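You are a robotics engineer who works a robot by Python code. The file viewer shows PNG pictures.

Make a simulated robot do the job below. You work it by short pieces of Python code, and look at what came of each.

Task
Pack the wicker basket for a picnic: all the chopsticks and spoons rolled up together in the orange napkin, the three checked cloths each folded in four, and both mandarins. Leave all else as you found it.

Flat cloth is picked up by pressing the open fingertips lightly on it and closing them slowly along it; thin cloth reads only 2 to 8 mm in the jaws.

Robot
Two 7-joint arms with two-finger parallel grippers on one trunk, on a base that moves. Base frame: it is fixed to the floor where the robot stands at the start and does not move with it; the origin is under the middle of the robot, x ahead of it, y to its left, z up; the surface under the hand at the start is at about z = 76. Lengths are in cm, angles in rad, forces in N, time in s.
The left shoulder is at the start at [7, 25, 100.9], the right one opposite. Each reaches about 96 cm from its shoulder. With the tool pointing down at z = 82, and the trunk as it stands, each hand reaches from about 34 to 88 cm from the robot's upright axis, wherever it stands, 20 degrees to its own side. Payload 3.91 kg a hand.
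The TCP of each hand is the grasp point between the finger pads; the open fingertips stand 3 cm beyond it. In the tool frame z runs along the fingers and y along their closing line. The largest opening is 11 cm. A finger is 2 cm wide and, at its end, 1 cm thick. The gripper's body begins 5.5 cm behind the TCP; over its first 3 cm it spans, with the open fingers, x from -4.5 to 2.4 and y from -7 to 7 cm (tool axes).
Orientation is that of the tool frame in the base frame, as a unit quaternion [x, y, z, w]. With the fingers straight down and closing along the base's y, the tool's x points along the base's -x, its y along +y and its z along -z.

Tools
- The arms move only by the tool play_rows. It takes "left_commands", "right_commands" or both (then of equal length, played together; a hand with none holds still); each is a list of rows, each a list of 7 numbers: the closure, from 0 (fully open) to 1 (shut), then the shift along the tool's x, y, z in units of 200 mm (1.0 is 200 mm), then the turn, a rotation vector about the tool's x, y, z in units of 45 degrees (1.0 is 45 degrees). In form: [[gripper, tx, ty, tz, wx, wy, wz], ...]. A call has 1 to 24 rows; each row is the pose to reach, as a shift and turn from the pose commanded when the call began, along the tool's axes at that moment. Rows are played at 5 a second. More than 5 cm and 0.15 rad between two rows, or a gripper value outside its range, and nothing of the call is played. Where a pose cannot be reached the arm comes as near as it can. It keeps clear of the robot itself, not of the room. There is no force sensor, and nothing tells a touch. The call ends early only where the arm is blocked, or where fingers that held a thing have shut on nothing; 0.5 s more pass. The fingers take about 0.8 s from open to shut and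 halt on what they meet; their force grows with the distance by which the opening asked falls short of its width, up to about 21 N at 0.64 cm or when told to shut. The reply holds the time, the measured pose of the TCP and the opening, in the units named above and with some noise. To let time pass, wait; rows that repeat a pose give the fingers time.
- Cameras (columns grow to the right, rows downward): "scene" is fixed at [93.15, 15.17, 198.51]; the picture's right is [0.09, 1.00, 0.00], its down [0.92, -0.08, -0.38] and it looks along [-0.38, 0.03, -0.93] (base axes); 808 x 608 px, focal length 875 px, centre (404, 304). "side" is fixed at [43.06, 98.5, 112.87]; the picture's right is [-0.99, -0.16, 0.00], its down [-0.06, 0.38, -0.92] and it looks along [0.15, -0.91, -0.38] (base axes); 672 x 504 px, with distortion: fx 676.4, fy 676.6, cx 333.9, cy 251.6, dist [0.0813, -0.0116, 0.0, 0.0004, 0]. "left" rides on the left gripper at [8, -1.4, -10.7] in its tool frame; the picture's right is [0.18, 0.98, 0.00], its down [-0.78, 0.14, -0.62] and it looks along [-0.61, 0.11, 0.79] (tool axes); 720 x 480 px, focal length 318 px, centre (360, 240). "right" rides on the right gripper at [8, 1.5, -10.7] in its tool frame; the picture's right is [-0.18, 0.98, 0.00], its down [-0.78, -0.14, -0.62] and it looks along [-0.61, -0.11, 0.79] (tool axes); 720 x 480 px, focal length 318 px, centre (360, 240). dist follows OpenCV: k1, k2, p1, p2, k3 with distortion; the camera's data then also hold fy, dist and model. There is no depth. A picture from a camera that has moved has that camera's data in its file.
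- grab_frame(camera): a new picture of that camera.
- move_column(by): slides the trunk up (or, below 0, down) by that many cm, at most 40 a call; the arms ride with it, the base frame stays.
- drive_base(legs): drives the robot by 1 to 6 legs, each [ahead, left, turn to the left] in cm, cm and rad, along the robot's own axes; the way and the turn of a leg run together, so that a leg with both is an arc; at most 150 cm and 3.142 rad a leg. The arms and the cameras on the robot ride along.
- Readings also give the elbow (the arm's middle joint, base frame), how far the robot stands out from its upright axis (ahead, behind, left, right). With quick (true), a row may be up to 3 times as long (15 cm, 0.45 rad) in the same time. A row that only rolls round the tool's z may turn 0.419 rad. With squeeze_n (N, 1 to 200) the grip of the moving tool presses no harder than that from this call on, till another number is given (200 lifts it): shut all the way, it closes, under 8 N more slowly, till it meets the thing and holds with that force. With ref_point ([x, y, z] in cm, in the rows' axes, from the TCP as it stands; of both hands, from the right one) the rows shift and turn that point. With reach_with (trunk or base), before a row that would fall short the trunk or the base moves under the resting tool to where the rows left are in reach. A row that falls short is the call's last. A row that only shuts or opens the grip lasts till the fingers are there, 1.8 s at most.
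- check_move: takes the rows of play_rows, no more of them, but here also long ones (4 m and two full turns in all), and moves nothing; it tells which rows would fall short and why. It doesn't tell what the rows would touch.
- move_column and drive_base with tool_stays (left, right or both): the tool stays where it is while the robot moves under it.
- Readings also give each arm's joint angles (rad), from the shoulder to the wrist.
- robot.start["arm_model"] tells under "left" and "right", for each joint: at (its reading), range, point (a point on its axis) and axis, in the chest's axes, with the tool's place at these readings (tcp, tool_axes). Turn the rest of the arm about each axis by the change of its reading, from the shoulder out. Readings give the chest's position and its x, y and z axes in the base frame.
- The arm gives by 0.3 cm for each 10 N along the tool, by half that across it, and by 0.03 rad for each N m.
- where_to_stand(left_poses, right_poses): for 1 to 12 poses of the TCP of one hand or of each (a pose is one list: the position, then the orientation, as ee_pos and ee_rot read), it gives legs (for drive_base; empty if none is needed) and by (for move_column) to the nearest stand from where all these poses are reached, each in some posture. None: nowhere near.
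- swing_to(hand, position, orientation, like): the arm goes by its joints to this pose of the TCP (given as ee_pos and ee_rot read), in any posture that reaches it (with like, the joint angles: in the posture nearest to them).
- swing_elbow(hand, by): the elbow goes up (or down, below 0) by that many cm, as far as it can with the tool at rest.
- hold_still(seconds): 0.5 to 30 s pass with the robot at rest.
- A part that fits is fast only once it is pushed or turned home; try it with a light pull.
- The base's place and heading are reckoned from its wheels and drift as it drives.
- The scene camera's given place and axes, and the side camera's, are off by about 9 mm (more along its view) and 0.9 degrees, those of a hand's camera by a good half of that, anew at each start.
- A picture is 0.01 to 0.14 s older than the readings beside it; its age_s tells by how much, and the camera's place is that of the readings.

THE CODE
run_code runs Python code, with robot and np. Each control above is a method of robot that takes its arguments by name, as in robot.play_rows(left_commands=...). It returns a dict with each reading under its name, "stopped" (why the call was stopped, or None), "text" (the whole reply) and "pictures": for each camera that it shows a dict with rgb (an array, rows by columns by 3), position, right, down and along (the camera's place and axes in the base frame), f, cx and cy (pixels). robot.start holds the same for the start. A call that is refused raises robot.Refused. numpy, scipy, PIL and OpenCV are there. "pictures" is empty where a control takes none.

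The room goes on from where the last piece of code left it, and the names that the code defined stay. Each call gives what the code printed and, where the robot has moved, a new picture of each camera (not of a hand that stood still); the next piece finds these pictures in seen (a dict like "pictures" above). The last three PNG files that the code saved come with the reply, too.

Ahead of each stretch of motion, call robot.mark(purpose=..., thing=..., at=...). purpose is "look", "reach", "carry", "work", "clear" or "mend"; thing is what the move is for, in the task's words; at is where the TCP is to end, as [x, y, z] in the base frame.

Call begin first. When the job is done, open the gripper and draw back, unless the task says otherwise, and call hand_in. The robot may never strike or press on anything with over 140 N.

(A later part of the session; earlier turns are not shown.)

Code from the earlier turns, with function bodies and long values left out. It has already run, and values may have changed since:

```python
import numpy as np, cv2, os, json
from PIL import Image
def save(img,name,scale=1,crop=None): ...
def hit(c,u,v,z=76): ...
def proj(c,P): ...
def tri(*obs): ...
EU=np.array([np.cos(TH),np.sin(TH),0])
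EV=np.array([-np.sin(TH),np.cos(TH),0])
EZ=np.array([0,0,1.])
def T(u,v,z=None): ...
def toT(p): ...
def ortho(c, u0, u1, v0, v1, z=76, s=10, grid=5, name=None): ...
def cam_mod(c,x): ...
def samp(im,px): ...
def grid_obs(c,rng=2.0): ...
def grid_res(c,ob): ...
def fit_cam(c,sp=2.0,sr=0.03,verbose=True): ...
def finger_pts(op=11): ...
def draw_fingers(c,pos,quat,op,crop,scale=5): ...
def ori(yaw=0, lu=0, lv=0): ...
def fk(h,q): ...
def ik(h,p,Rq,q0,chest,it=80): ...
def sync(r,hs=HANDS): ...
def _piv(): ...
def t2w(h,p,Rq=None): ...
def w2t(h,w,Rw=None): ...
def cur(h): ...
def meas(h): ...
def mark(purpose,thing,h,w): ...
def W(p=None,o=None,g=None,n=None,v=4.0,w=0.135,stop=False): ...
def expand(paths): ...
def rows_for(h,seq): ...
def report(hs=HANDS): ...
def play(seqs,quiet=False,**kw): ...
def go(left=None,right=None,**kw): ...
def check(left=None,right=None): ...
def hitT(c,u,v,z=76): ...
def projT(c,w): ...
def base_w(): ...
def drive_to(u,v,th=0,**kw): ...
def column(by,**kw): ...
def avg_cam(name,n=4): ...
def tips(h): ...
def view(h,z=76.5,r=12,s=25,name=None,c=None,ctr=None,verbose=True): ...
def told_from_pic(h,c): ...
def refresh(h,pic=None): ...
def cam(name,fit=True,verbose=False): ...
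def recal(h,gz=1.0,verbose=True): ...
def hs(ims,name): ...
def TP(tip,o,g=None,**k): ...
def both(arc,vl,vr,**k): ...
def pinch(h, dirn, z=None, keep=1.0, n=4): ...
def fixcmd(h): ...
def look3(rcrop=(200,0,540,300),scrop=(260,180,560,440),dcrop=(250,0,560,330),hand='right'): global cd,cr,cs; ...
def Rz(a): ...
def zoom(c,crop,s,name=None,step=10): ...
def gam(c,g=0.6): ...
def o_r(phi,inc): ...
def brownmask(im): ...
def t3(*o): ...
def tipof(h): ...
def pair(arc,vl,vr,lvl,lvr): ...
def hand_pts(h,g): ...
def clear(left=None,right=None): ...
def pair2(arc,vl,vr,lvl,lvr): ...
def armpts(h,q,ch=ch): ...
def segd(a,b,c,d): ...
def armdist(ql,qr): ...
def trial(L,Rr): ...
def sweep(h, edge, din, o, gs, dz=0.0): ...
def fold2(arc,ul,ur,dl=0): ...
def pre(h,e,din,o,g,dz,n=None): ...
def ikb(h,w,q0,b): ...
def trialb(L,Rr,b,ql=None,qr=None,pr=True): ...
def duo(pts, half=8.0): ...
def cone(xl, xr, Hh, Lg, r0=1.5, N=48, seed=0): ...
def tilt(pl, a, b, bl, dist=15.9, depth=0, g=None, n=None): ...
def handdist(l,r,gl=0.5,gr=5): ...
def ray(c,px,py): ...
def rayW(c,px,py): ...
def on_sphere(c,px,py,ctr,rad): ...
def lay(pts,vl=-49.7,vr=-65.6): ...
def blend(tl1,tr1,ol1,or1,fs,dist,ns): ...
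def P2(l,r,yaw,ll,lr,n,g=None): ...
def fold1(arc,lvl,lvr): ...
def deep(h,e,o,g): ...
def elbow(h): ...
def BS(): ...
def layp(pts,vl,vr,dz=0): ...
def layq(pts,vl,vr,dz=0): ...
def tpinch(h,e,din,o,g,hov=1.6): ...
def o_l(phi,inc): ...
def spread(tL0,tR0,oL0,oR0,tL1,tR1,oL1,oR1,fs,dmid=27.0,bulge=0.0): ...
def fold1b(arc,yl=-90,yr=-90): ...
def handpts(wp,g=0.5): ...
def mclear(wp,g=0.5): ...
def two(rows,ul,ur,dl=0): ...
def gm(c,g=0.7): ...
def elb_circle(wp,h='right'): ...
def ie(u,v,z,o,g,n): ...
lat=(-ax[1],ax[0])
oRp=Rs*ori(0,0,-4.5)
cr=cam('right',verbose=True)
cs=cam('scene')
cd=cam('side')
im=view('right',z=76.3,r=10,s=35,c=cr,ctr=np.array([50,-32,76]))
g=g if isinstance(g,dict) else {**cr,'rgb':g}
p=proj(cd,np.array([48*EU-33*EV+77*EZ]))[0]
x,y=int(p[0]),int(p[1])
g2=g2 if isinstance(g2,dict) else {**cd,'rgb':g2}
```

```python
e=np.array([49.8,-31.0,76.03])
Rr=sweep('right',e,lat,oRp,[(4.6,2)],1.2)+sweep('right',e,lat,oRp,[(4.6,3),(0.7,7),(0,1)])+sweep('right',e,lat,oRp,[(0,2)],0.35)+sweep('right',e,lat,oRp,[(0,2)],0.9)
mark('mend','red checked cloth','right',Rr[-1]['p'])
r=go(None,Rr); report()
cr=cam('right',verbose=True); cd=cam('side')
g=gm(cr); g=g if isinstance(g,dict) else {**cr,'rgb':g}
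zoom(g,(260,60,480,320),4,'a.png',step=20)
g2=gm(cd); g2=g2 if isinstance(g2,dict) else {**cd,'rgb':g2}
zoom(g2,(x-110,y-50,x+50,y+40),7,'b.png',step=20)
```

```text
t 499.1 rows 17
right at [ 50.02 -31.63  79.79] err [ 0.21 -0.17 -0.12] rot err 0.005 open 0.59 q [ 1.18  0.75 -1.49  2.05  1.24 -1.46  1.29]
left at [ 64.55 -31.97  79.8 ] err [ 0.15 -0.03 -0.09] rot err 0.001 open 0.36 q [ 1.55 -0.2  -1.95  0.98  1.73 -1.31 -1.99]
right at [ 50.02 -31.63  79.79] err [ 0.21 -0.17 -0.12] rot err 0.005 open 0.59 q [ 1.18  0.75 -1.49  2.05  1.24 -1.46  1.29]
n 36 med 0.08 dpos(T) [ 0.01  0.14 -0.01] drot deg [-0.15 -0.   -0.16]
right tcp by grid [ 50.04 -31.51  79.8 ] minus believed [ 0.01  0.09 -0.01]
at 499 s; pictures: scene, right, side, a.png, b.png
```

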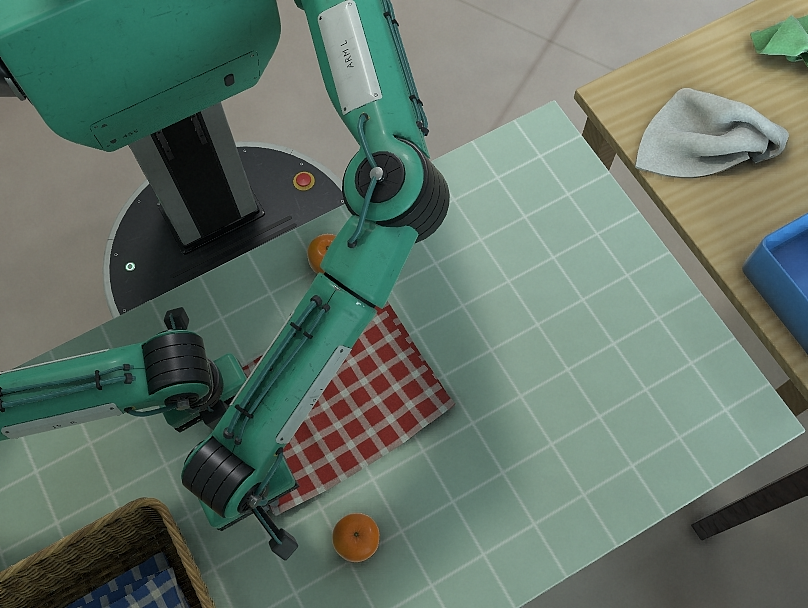

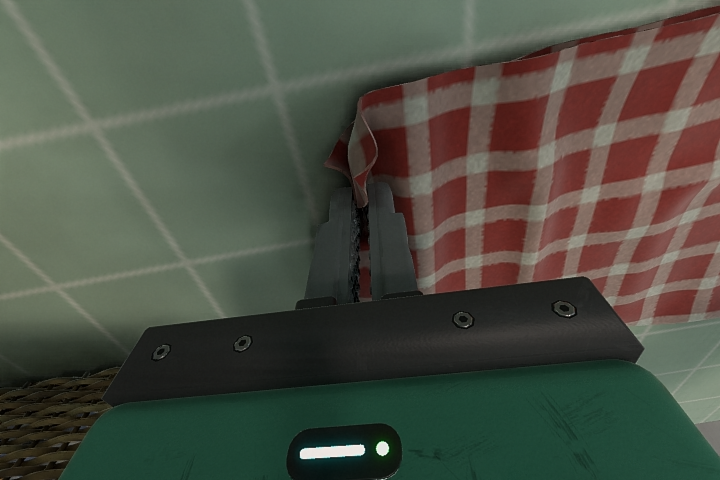

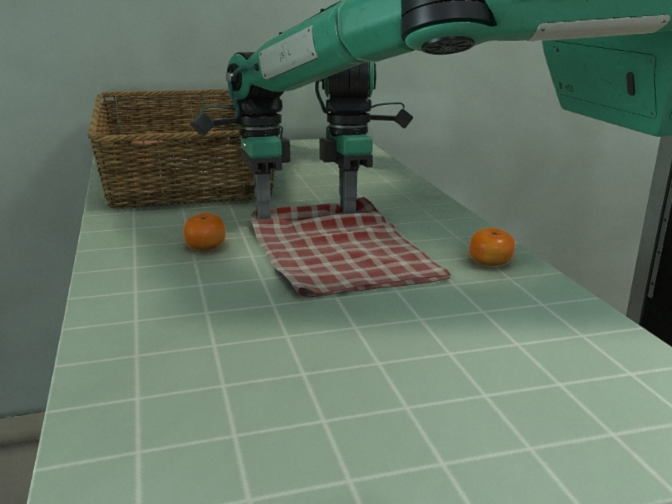

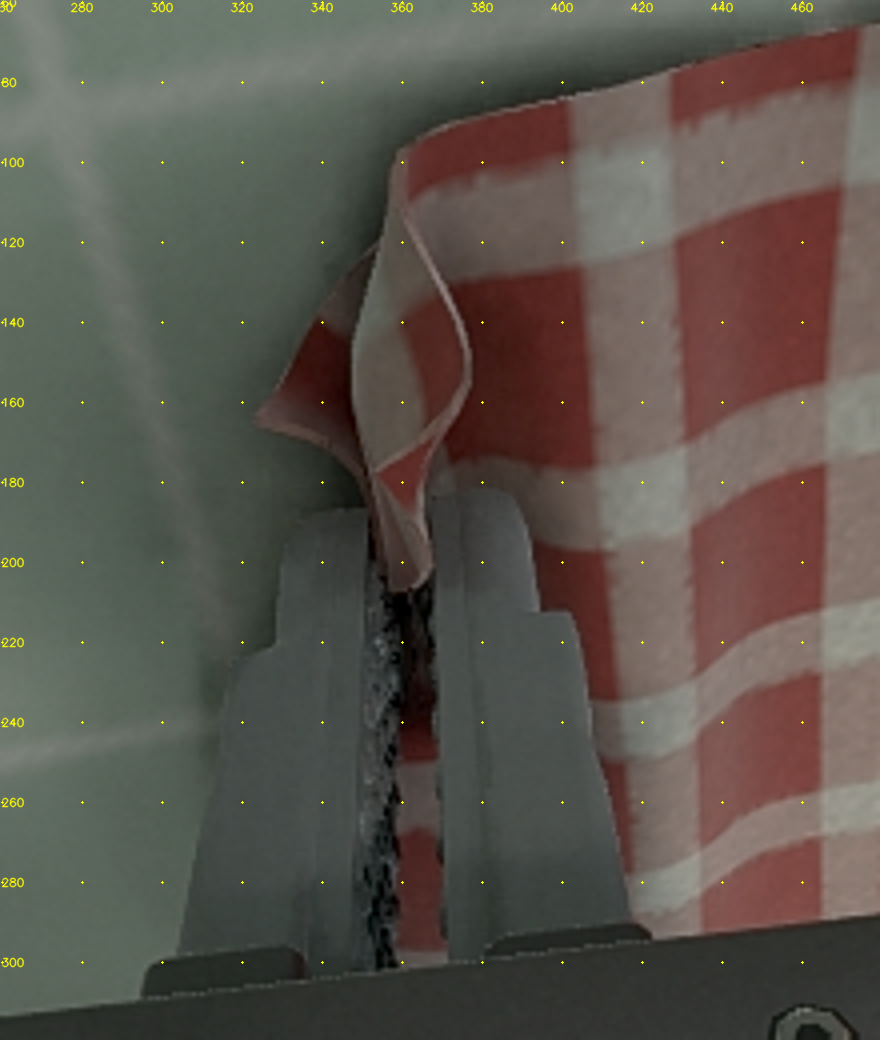

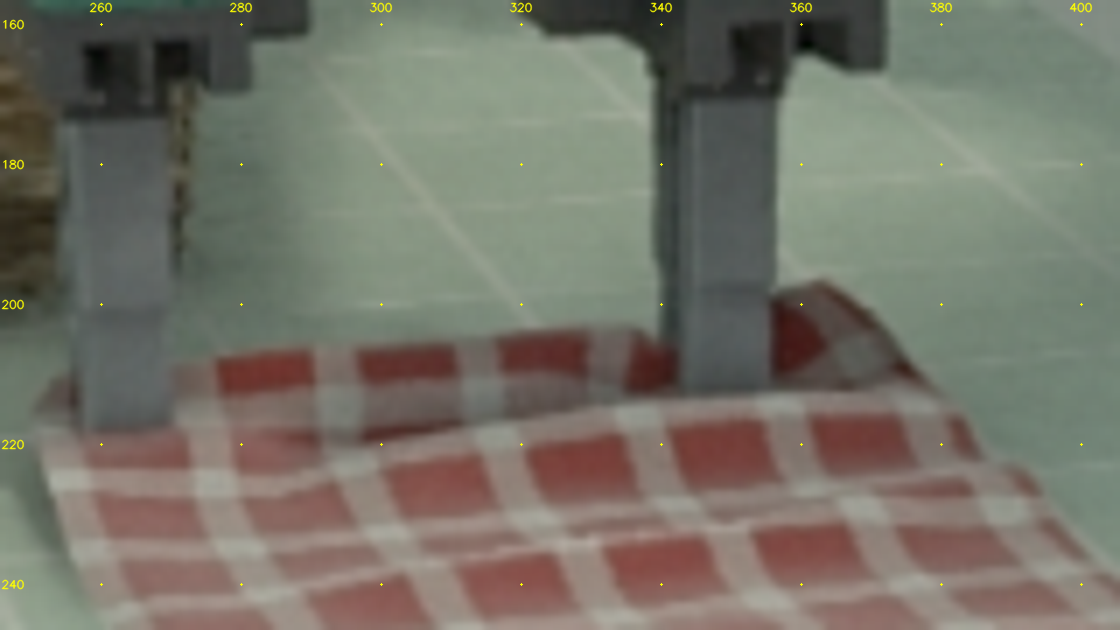

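```python
arc=[(-31.3,78,-3,-3,0,2),(-29.4,81,1,2,.1,1),(-25.9,85,8,10,.4,2),(-21.4,88.4,16,19,.7,2),(-16.1,87.6,23,27,1,2),(-11.1,83.8,27,31,1,2),(-8.1,80.4,28,32,1,2),(-6.7,78.4,28,32,1,2)]
L1,R1=fold2(arc[:1],64.35,49.8,-0.3); L2,R2=fold2(arc[1:2],64.3,49.75,0.0); L3,R3=fold2(arc[2:3],64.2,49.65,0.4); L4,R4=fold2(arc[3:],64.0,49.45,1.0)
LL=L1+L2+L3+L4; RR=R1+R2+R3+R4
trialb(LL,RR,BS())
print([round(handdist(l,r,0.5,0.5),1) for l,r in zip(LL,RR)])
```

```text
[ 64. -32.  81.] eL 0.0 eR 0.0 d 12.9 q2,q4 L [-0.14  1.01] R [0.73 2.05] elb [ 48.  -0. 105.] [ 40. -68. 104.]
   [ 64. -29.  84.] eL 0.0 eR 0.0 d 13.6 q2,q4 L [-0.02  1.15] R [0.64 2.05] elb [ 48.   5. 107.] [ 43. -65. 108.]
   [ 64. -25.  88.] eL 0.0 eR 0.0 d 14.8 q2,q4 L [0.15 1.32] R [0.47 2.01] elb [ 48.  11. 108.] [ 46. -59. 115.]
   [ 64. -19.  91.] eL 0.0 eR 0.0 d 15.7 q2,q4 L [0.34 1.46] R [0.25 1.91] elb [ 47.  19. 107.] [ 48. -51. 121.]
   [ 64. -14.  90.] eL 0.0 eR 0.0 d 15.7 q2,q4 L [0.49 1.53] R [0.04 1.74] elb [ 44.  24. 104.] [ 49. -42. 121.]
   [64. -9. 86.] eL 0.0 eR 0.0 d 14.5 q2,q4 L [0.59 1.55] R [-0.12  1.55] elb [ 40.  28. 100.] [ 49. -36. 117.]
   [64. -6. 83.] eL 0.0 eR 0.0 d 13.6 q2,q4 L [0.63 1.53] R [-0.2   1.43] elb [38. 30. 98.] [ 48. -33. 112.]
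   [64. -4. 81.] eL 0.0 eR 0.0 d 13.2 q2,q4 L [0.65 1.51] R [-0.24  1.36] elb [37. 30. 97.] [ 48. -31. 110.]
[np.float64(3.2), np.float64(3.5), np.float64(4.5), np.float64(5.6), np.float64(6.4), np.float64(6.3), np.float64(6.3), np.float64(6.3)]
at 499 s; pictures: none, as the robot has not moved
```

```python
mark('work','red checked cloth','right',RR[-1]['p'])
r=go(LL[:3],RR[:3]); report()
cr=cam('right',verbose=False); cl=cam('left'); cd=cam('side')
def G(c):
    g=gm(c); return g if isinstance(g,dict) else {**c,'rgb':g}
save(G(cr)['rgb'],'a.png',1.5); save(G(cl)['rgb'],'b.png',1.5)
zoom(G(cd),(200,100,480,310),4,'c.png',step=40)
```

```text
t 501.2 rows 5
left at [ 64.47 -24.93  87.83] err [ 0.17  0.05 -0.12] rot err 0.005 open 0.36 q [ 1.64  0.13 -1.82  1.33  1.8  -1.21 -2.  ]
right at [ 49.67 -25.53  87.75] err [ 0.1  -0.05 -0.22] rot err 0.005 open 0.4 q [ 1.35  0.5  -1.5   2.02  1.35 -1.76  1.52]
left at [ 64.47 -24.93  87.83] err [ 0.17  0.05 -0.12] rot err 0.005 open 0.36 q [ 1.64  0.13 -1.82  1.33  1.8  -1.21 -2.  ]
right at [ 49.67 -25.53  87.75] err [ 0.1  -0.05 -0.22] rot err 0.005 open 0.4 q [ 1.35  0.5  -1.5   2.02  1.35 -1.76  1.52]
at 501 s; pictures: scene, right, left, side, a.png, b.png, c.png
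```

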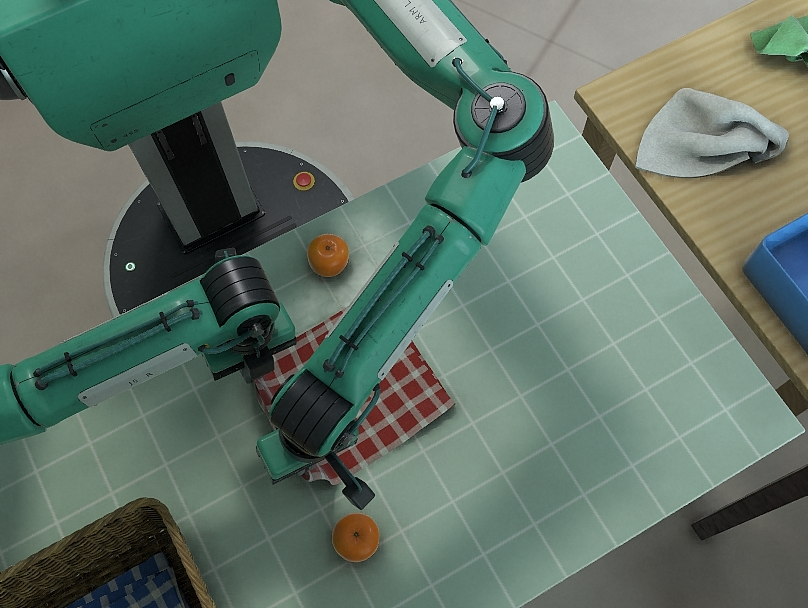

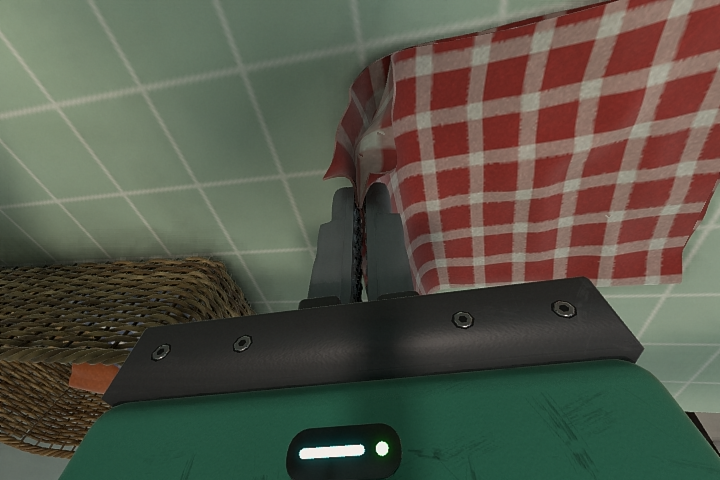

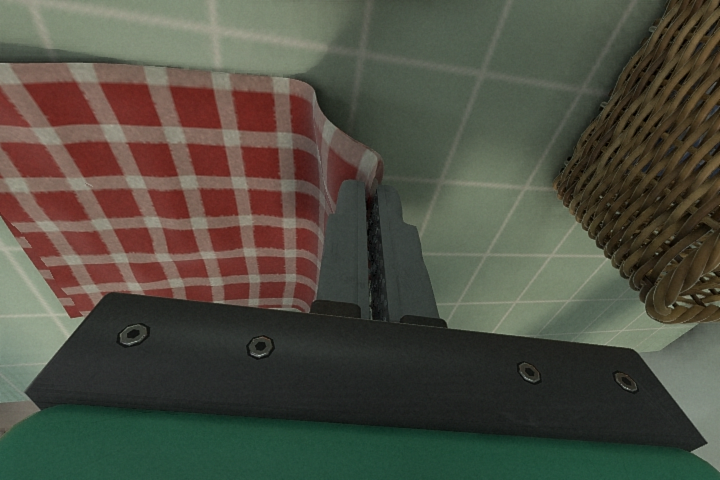

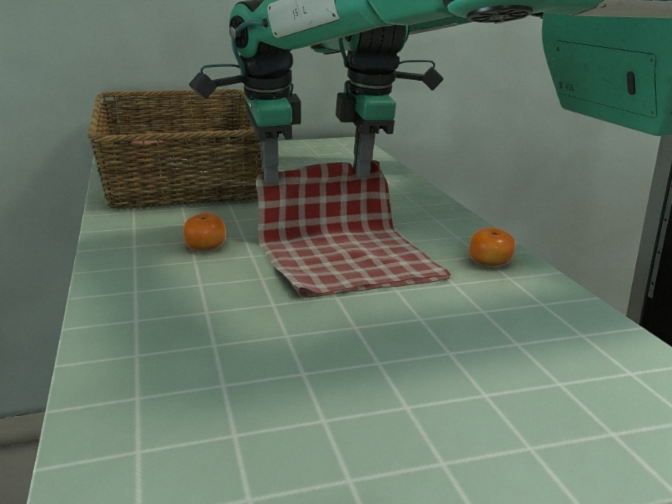

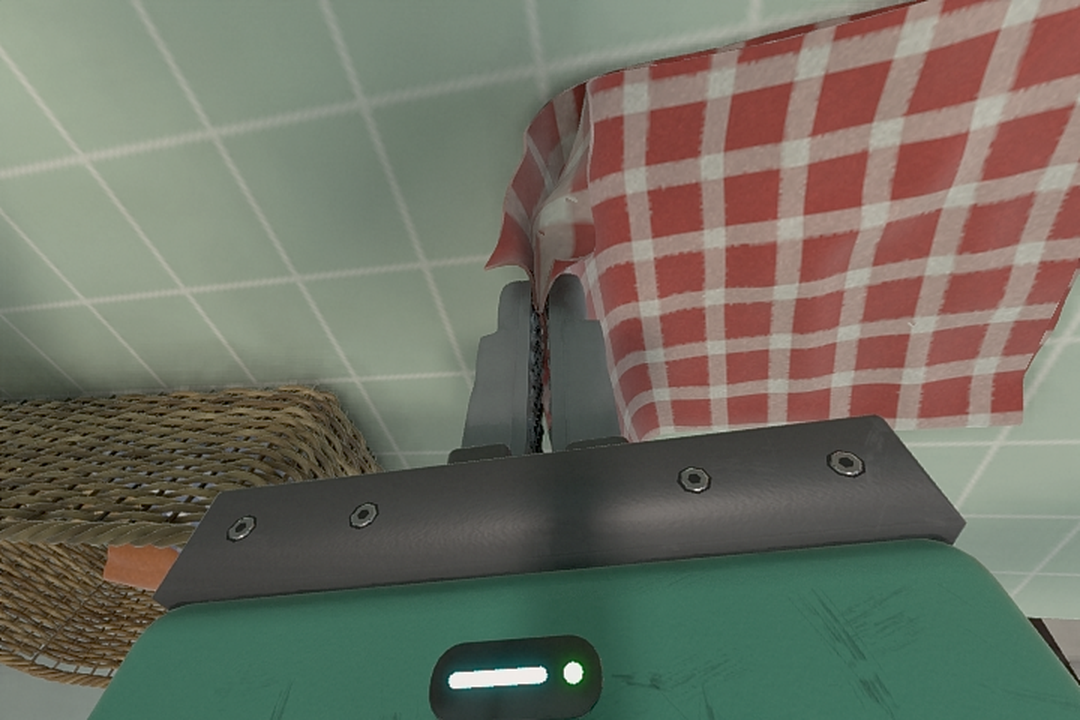

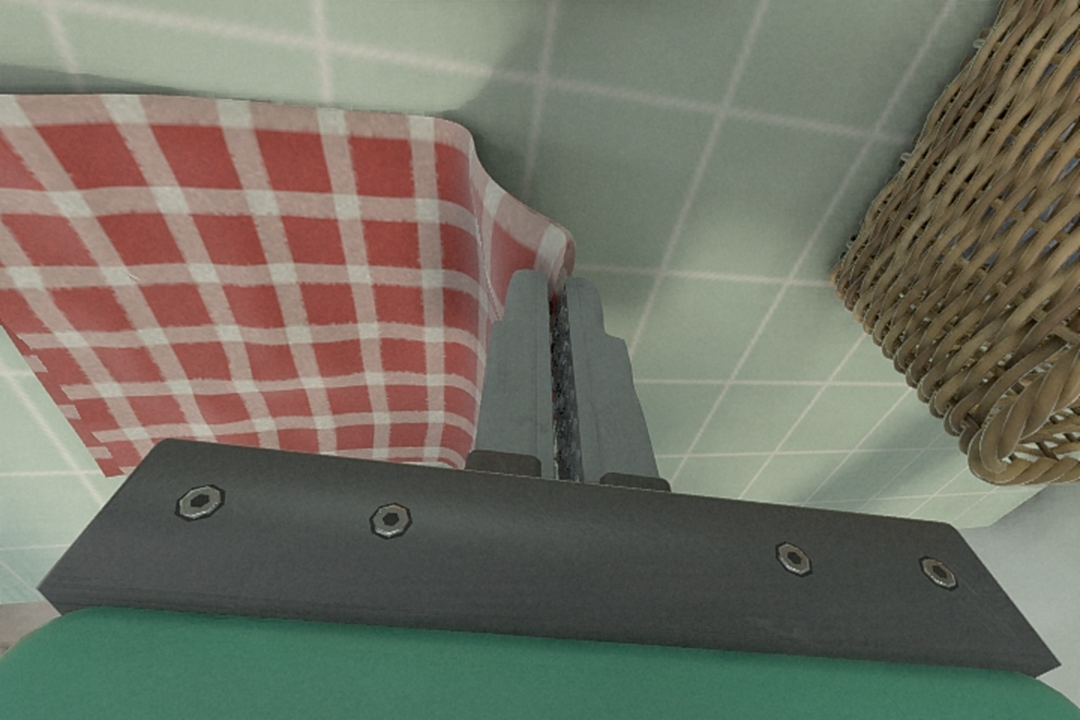

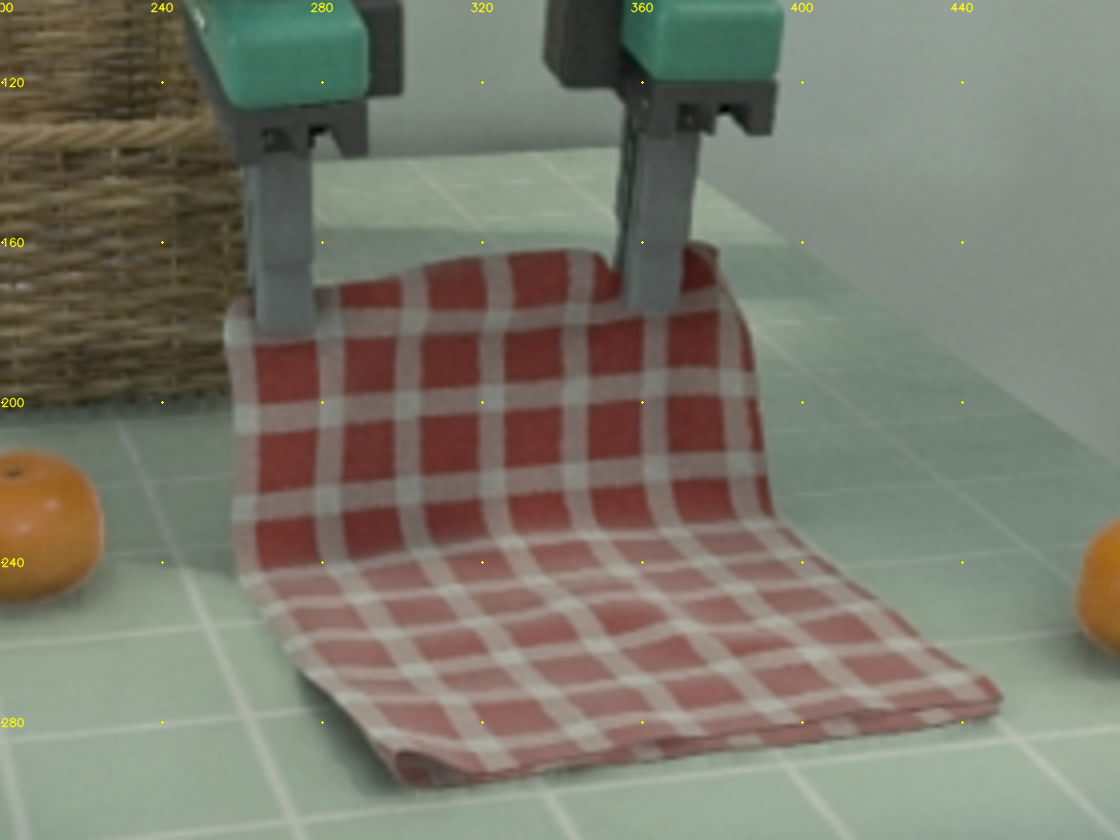

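```python
r=go(LL[3:],RR[3:]); report()
cr=cam('right',verbose=True); cl=cam('left',verbose=True); cd=cam('side'); cs=cam('scene')
a=view('right',z=76.6,r=12,s=25,c=G(cr),ctr=np.array([50,-10,76])); b=view('left',z=76.6,r=12,s=25,c=G(cl),ctr=np.array([62,-10,76]))
hs([a,b],'a.png')
zoom(G(cd),(240,170,480,320),5,'c.png',step=40)
```

```text
t 504.3 rows 10
left at [64.37 -4.13 80.84] err [ 0.15 -0.02 -0.09] rot err 0.005 open 0.36 q [ 1.38  0.69 -1.68  1.52  1.93 -1.01 -2.46]
right at [49.47 -5.37 80.94] err [ 0.2  -0.08 -0.11] rot err 0.004 open 0.4 q [ 1.53 -0.22 -1.92  1.39  1.55 -1.71  1.66]
left at [64.37 -4.13 80.84] err [ 0.15 -0.02 -0.09] rot err 0.005 open 0.36 q [ 1.38  0.69 -1.68  1.52  1.93 -1.01 -2.46]
right at [49.47 -5.37 80.94] err [ 0.2  -0.08 -0.11] rot err 0.004 open 0.4 q [ 1.53 -0.22 -1.92  1.39  1.55 -1.71  1.66]
n 156 med 0.07 dpos(T) [-0.1   0.76  0.02] drot deg [ 0.14 -0.03 -0.15]
right tcp by grid [49.39 -4.62 80.96] minus believed [-0.11  0.75  0.01]
n 143 med 0.04 dpos(T) [0.22 0.13 0.09] drot deg [ 0.55  0.5  -0.56]
left tcp by grid [64.35 -3.94 81.03] minus believed [0.1  0.27 0.09]
at 504 s; pictures: scene, right, left, side, a.png, c.png
```

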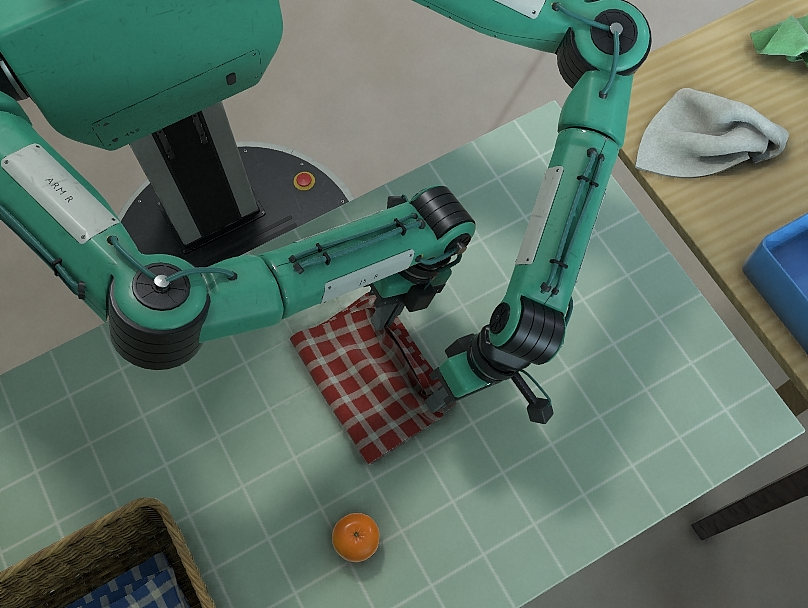

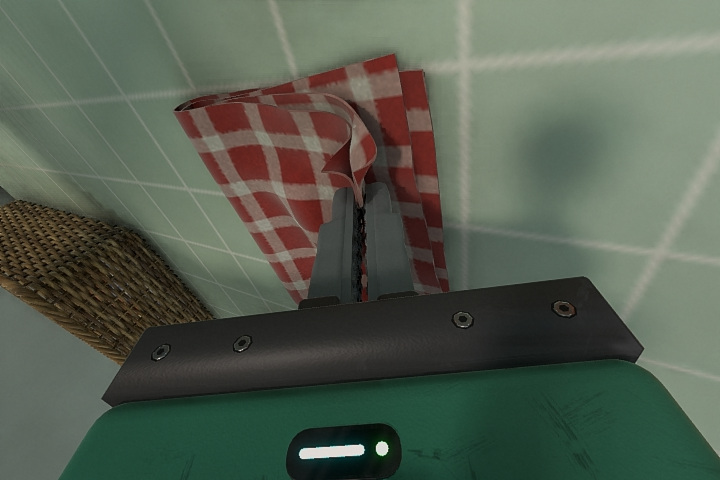

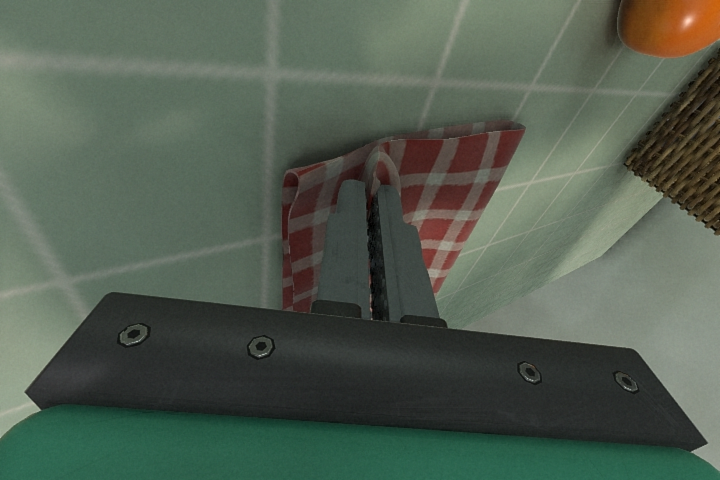

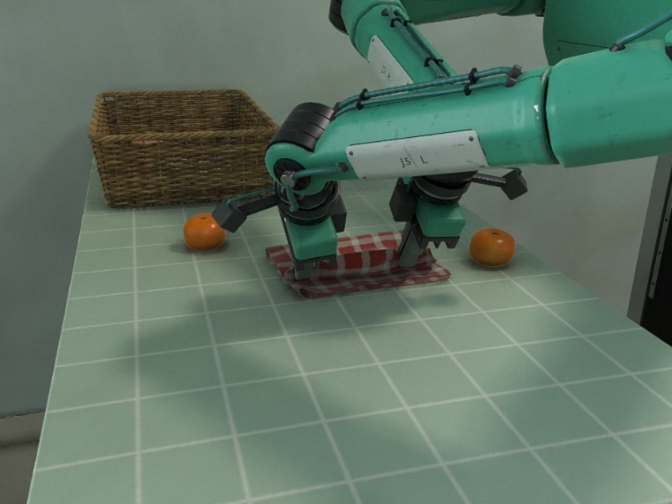

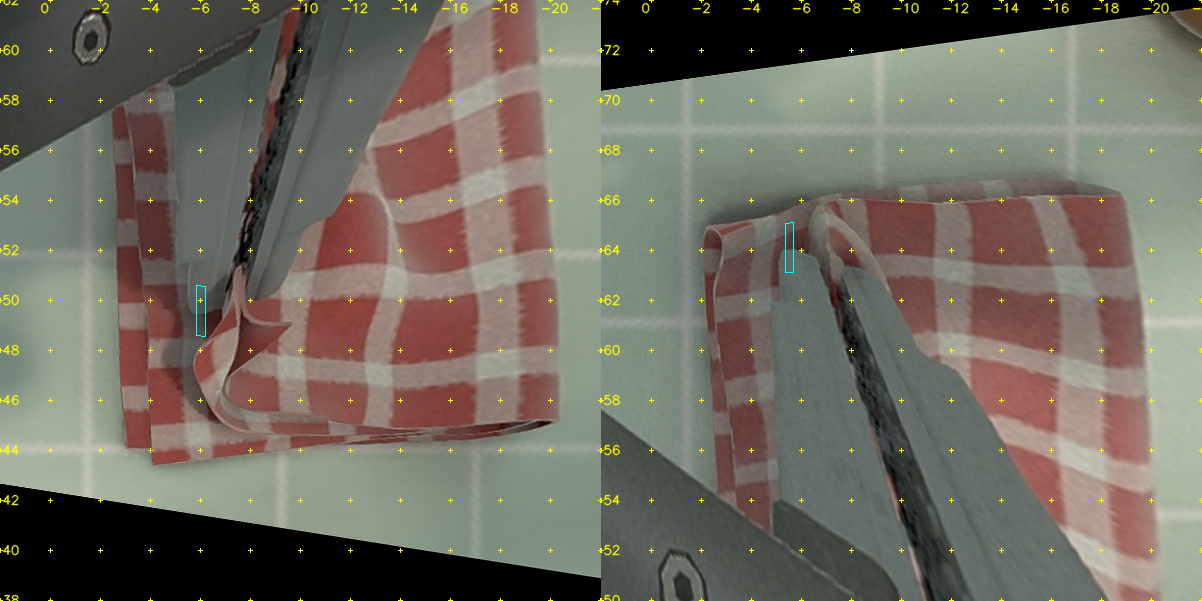

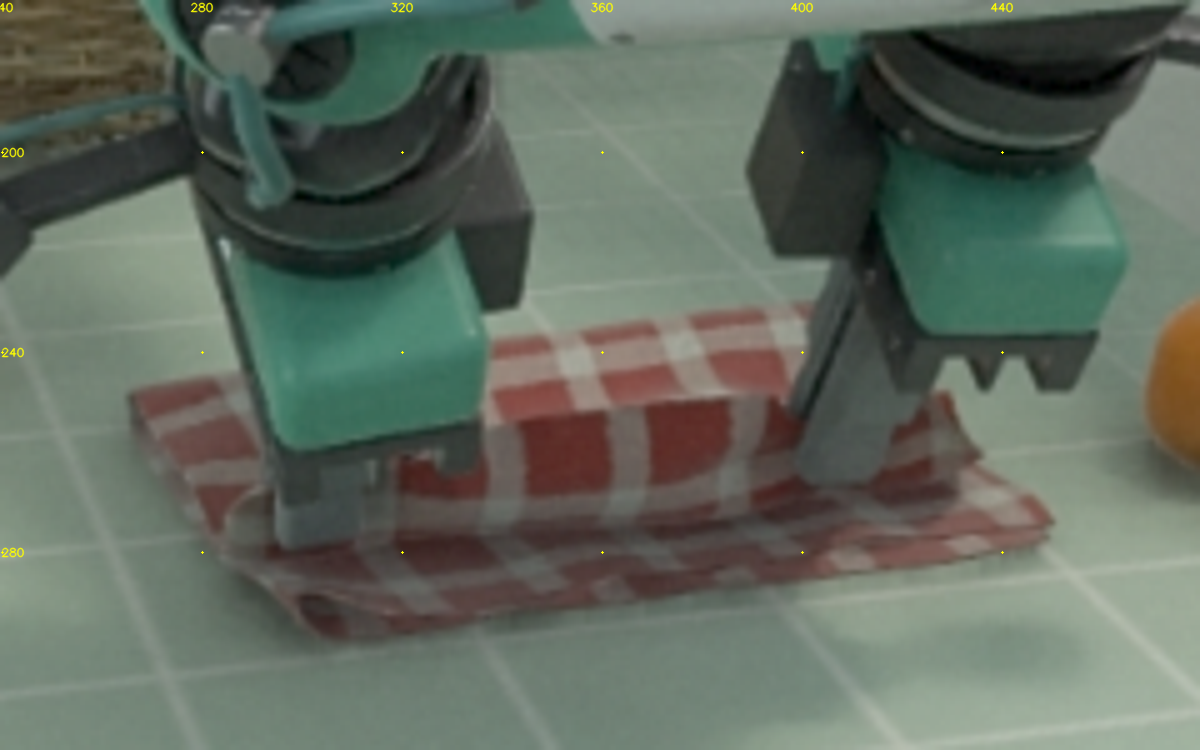

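```python
rows=[(-6.7,78.35,26,30,1,1.8,2),(-4.9,78.1,18,21,1,1.8,2),(-2.7,77.9,10,12,.8,1.8,2),(-2.0,80.2,6,7,.6,2.4,2),(-7.5,83,1,1,.3,4,2)]
urs=[49.45,48.5,47.4,47.2,47.6]; uls=[64,64,63.9,63.8,63.6]
LL=[];RR=[]
for rw,ul,ur in zip(rows,uls,urs):
    l,r_=two([rw],ul,ur,1.0); LL+=l; RR+=r_
trialb(LL,RR,BS())
mark('clear','red checked cloth','right',RR[-1]['p'])
r=go(LL,RR); report()
cr=recal('right'); cl=recal('left'); cd=cam('side'); cs=cam('scene')
a=view('right',z=76.6,r=12,s=25,c=G(cr),ctr=np.array([50,-10,76])); b=view('left',z=76.6,r=12,s=25,c=G(cl),ctr=np.array([62,-10,76]))
hs([a,b],'a.png')
zoom(G(cd),(240,170,480,320),5,'c.png',step=40)
```

```text
[64. -4. 81.] eL 0.0 eR 0.0 d 13.6 q2,q4 L [0.65 1.51] R [-0.22  1.39] elb [38. 30. 98.] [ 48. -32. 110.]
   [64. -3. 81.] eL 0.0 eR 0.0 d 14.6 q2,q4 L [0.65 1.51] R [-0.17  1.46] elb [ 39.  30. 101.] [ 48. -34. 109.]
   [64. -1. 81.] eL 0.0 eR 0.0 d 15.3 q2,q4 L [0.65 1.53] R [-0.14  1.51] elb [ 40.  30. 103.] [ 48. -35. 107.]
   [64. -1. 83.] eL 0.0 eR 0.0 d 15.2 q2,q4 L [0.64 1.57] R [-0.11  1.55] elb [ 41.  30. 106.] [ 49. -36. 109.]
   [64. -6. 86.] eL 0.0 eR 0.0 d 15.0 q2,q4 L [0.5  1.57] R [0.08 1.75] elb [ 45.  25. 110.] [ 50. -44. 111.]
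t 506.8 rows 10
left at [63.82 -6.43 85.86] err [ 0.14  0.01 -0.14] rot err 0.007 open 4.06 q [ 1.66  0.47 -1.88  1.58  1.68 -1.3  -2.07]
right at [47.66 -7.58 85.81] err [ 0.13 -0.14 -0.19] rot err 0.001 open 4.03 q [ 1.55  0.09 -1.75  1.77  1.5  -1.42  1.7 ]
left at [63.82 -6.43 85.86] err [ 0.14  0.01 -0.14] rot err 0.007 open 4.06 q [ 1.66  0.47 -1.88  1.58  1.68 -1.3  -2.07]
right at [47.66 -7.58 85.81] err [ 0.13 -0.14 -0.19] rot err 0.001 open 4.03 q [ 1.55  0.09 -1.75  1.77  1.5  -1.42  1.7 ]
n 158 med 0.05 dpos(T) [-0.05  0.62  0.17] drot deg [ 0.17 -0.08 -0.04]
right tcp by grid [47.67 -6.87 86.  ] minus believed [-0.03  0.65  0.17]
n 147 med 0.06 dpos(T) [0.22 0.07 0.24] drot deg [ 0.69  0.36 -0.35]
left tcp by grid [63.82 -6.33 86.16] minus believed [0.15 0.23 0.26]
at 507 s; pictures: scene, right, left, side, a.png, c.png
```

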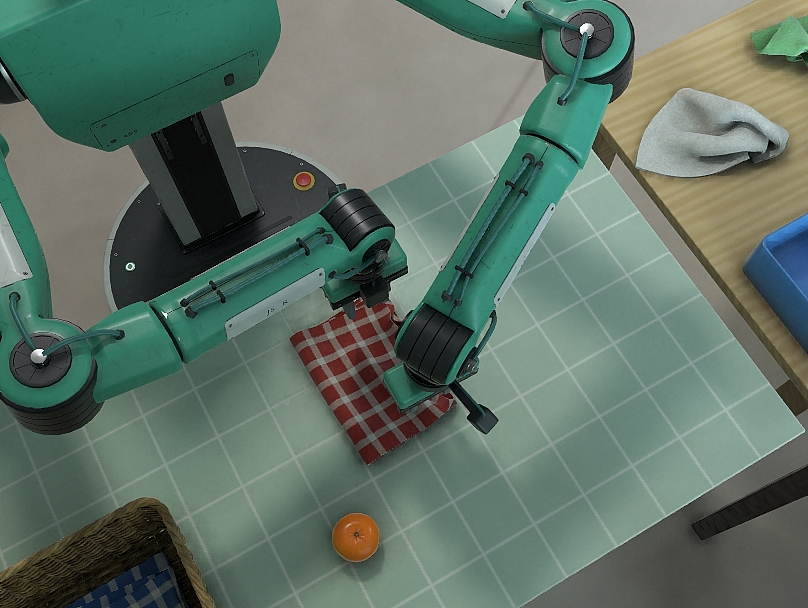

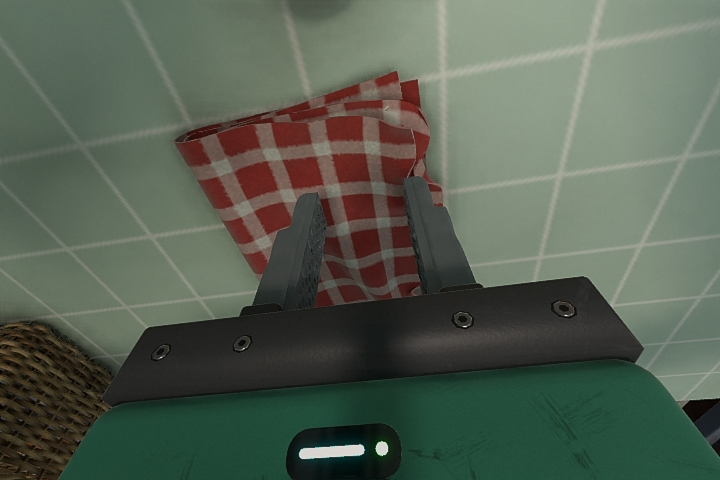

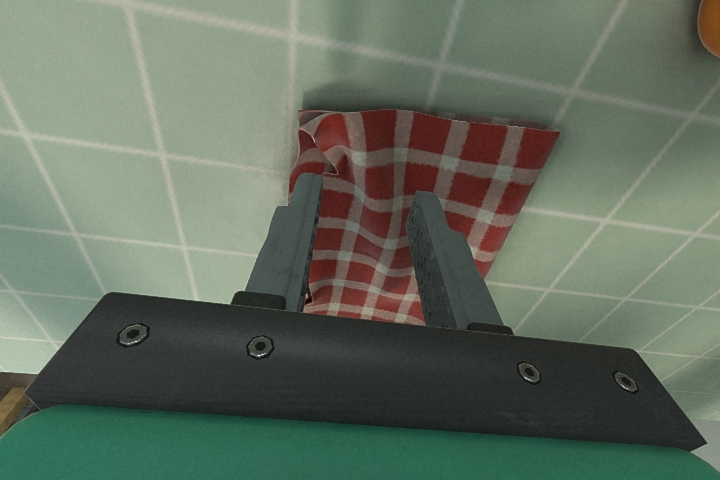

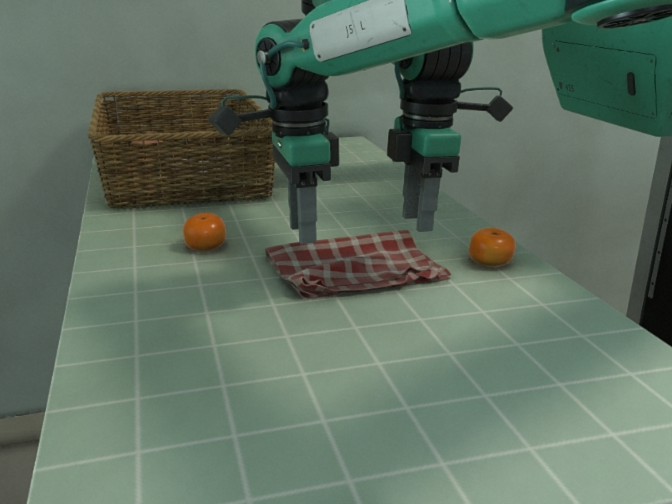

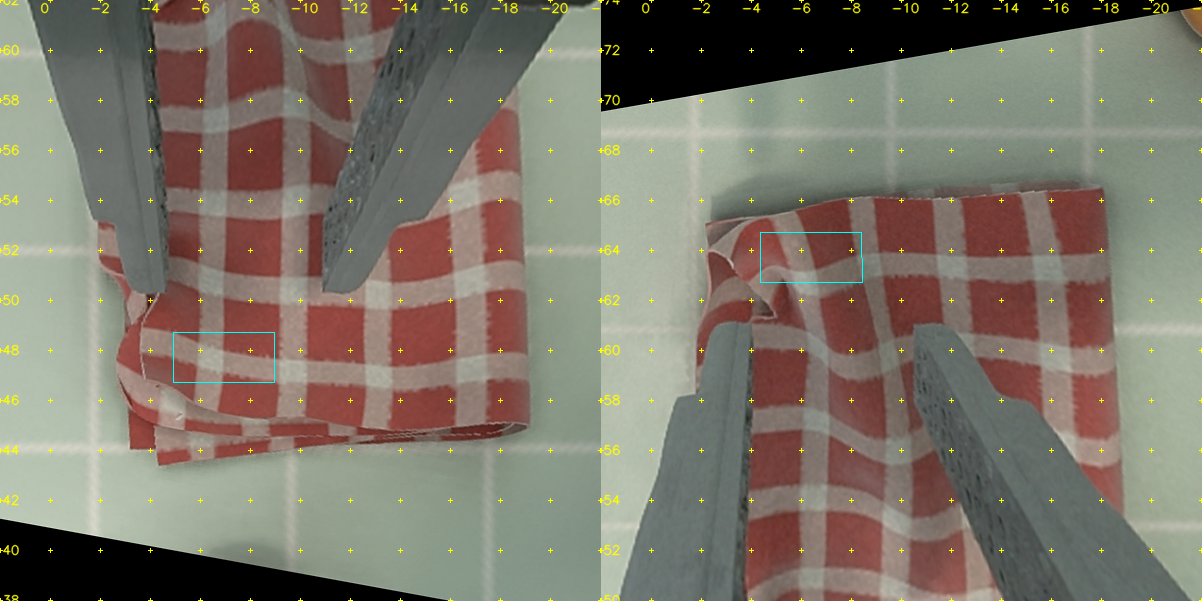

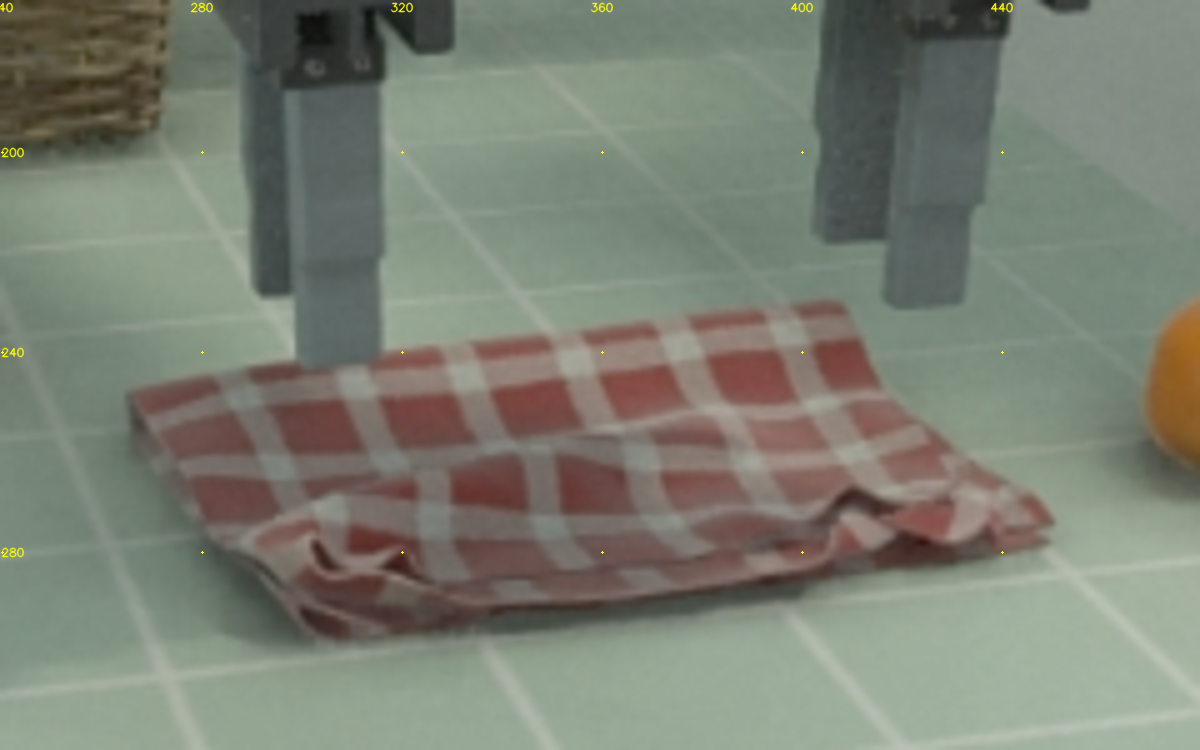

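```python
oL2=Rz(2)*ori(-180,0,-2.5); oR2=Rz(2)*ori(0,0,-2.5)
eL=np.array([63.7,-13.1,76.27]); eR=np.array([48.5,-13.7,76.27])
LL=sweep('left',eL,(0,1),oL2,[(5.6,4)],3.6); RR=sweep('right',eR,(0,1),oR2,[(5.6,4)],3.6)
trialb(LL,RR,BS()); print(handdist(LL[0],RR[0],5.6,5.6))
mark('reach','red checked cloth','right',RR[-1]['p']-[0,0,3.6])
r=go(LL,RR); report()
cr=recal('right'); cl=recal('left'); cd=cam('side'); cs=cam('scene')
a=view('right',z=76.8,r=12,s=25,c=G(cr),ctr=np.array([50,-12,76])); b=view('left',z=76.8,r=12,s=25,c=G(cl),ctr=np.array([62,-12,76]))
hs([a,b],'a.png')
print(toT(cr['position']),toT(cl['position']))
```

```text
[ 64. -16.  83.] eL 0.0 eR 0.0 d 13.9 q2,q4 L [0.25 1.42] R [0.36 1.91] elb [ 48.  16. 108.] [ 48. -54. 107.]
3.8120362910744023
t 508.1 rows 4
left at [ 63.95 -16.07  82.64] err [ 0.15 -0.05 -0.11] rot err 0.004 open 5.54 q [ 1.6   0.22 -1.9   1.44  1.63 -1.3  -1.92]
right at [ 48.74 -16.76  82.57] err [ 0.14 -0.14 -0.18] rot err 0.003 open 5.64 q [ 1.5   0.36 -1.79  1.93  1.41 -1.32  1.57]
left at [ 63.95 -16.07  82.64] err [ 0.15 -0.05 -0.11] rot err 0.004 open 5.54 q [ 1.6   0.22 -1.9   1.44  1.63 -1.3  -1.92]
right at [ 48.74 -16.76  82.57] err [ 0.14 -0.14 -0.18] rot err 0.003 open 5.64 q [ 1.5   0.36 -1.79  1.93  1.41 -1.32  1.57]
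n 88 med 0.04 dpos(T) [-0.02 -0.19 -0.11] drot deg [ 0.04 -0.14  0.  ]
right tcp by grid [ 48.78 -16.91  82.5 ] minus believed [ 0.01 -0.18 -0.09]
n 74 med 0.08 dpos(T) [-0.01 -0.16 -0.09] drot deg [ 0.62  0.27 -0.34]
left tcp by grid [ 63.74 -16.24  82.59] minus believed [-0.07 -0.01 -0.08]
[ 40.29 -16.4   93.47] [ 71.25 -14.76  92.48]
at 508 s; pictures: scene, right, left, side, a.png
```

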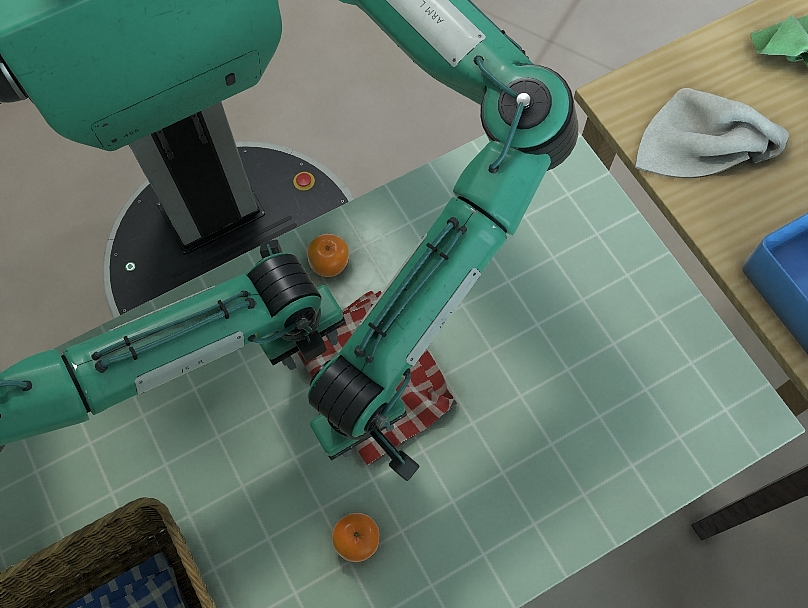

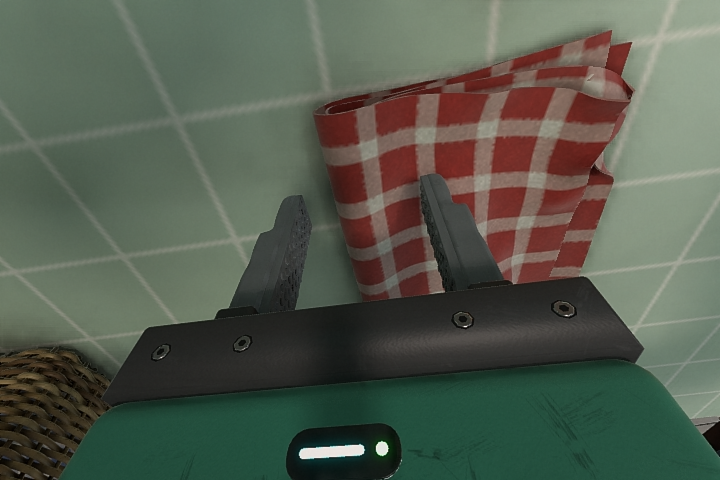

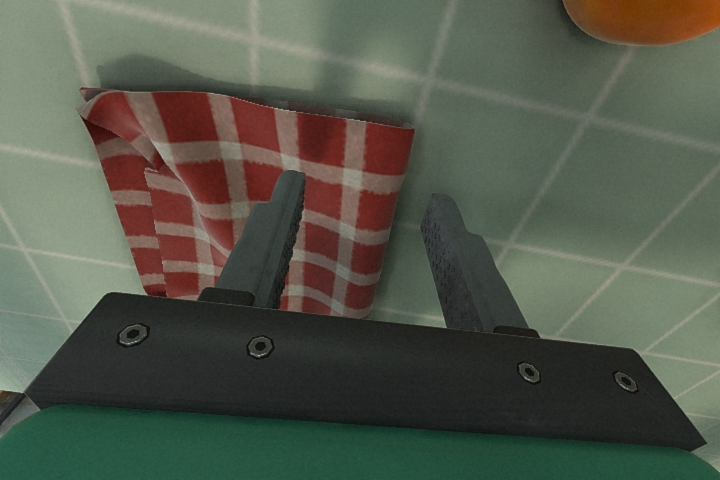

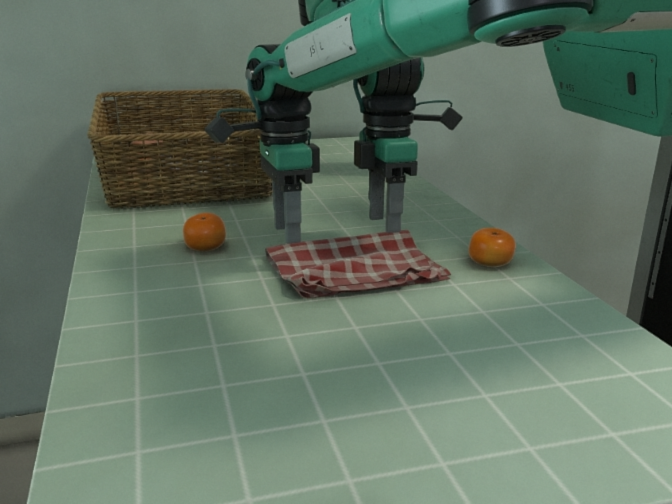

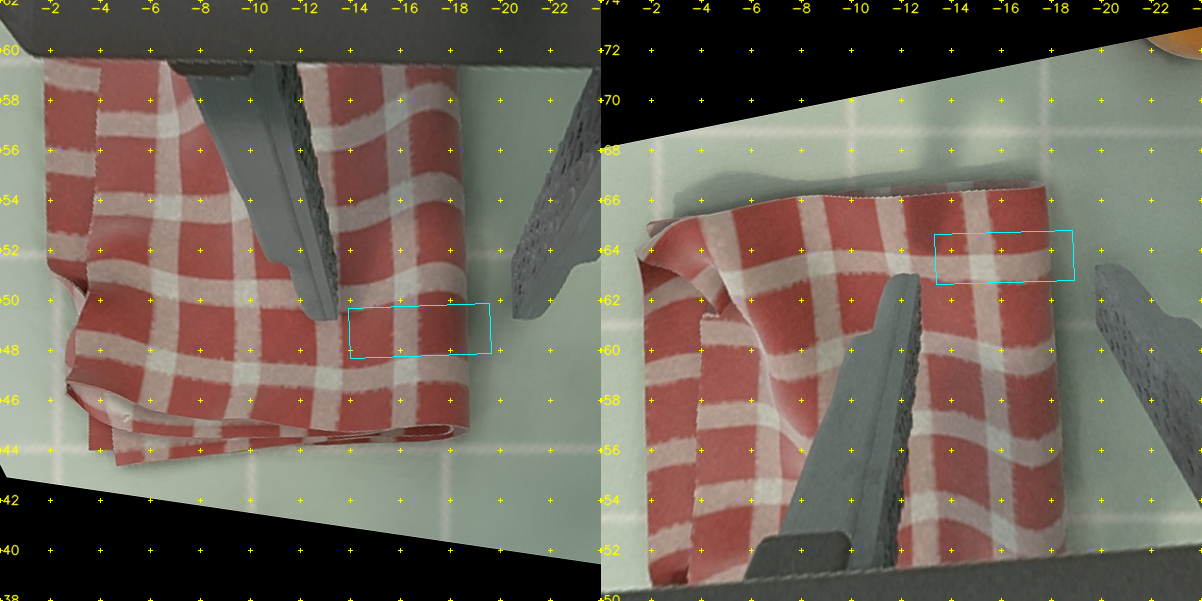

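```python
eL=np.array([63.7,-12.9,76.27]); eR=np.array([48.5,-13.7,76.27])
LL=deep('left',eL,oL2,5.6)[1:]; RR=deep('right',eR,oR2,5.6)[1:]
LL[0]['n']=3; RR[0]['n']=3
print([ (np.round(p['p'],2),p['g'],p.get('n')) for p in RR])
mark('reach','red checked cloth','right',RR[-1]['p'])
r=go(LL,RR); report()
cr=cam('right',verbose=False); cl=cam('left'); cd=cam('side')
a=zoom(G(cr),(260,40,520,320),3,step=40); b=zoom(G(cl),(220,40,480,320),3,step=40); hs([a,b],'a.png')
zoom(G(cd),(240,170,480,320),5,'c.png',step=40)
```

```text
[(array([ 48.6 , -16.63,  79.15]), 5.6, 3), (array([ 48.53, -14.63,  79.23]), 1.6, 6), (array([ 48.51, -14.08,  79.41]), 0.5, 2), (array([ 48.51, -14.06,  79.76]), 0, 2), (array([ 48.51, -14.06,  80.16]), 0, 2)]
t 512.2 rows 15
left at [ 63.86 -13.25  80.07] err [ 0.15  0.   -0.09] rot err 0.002 open 0.36 q [ 1.58  0.28 -1.93  1.46  1.6  -1.26 -1.94]
right at [ 48.71 -14.19  80.08] err [ 0.2  -0.14 -0.08] rot err 0.006 open 0.4 q [ 1.46  0.28 -1.81  1.86  1.38 -1.3   1.59]
left at [ 63.86 -13.25  80.07] err [ 0.15  0.   -0.09] rot err 0.002 open 0.36 q [ 1.58  0.28 -1.93  1.46  1.6  -1.26 -1.94]
right at [ 48.71 -14.19  80.08] err [ 0.2  -0.14 -0.08] rot err 0.006 open 0.4 q [ 1.46  0.28 -1.81  1.86  1.38 -1.3   1.59]
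at 512 s; pictures: scene, right, left, side, a.png, c.png
```

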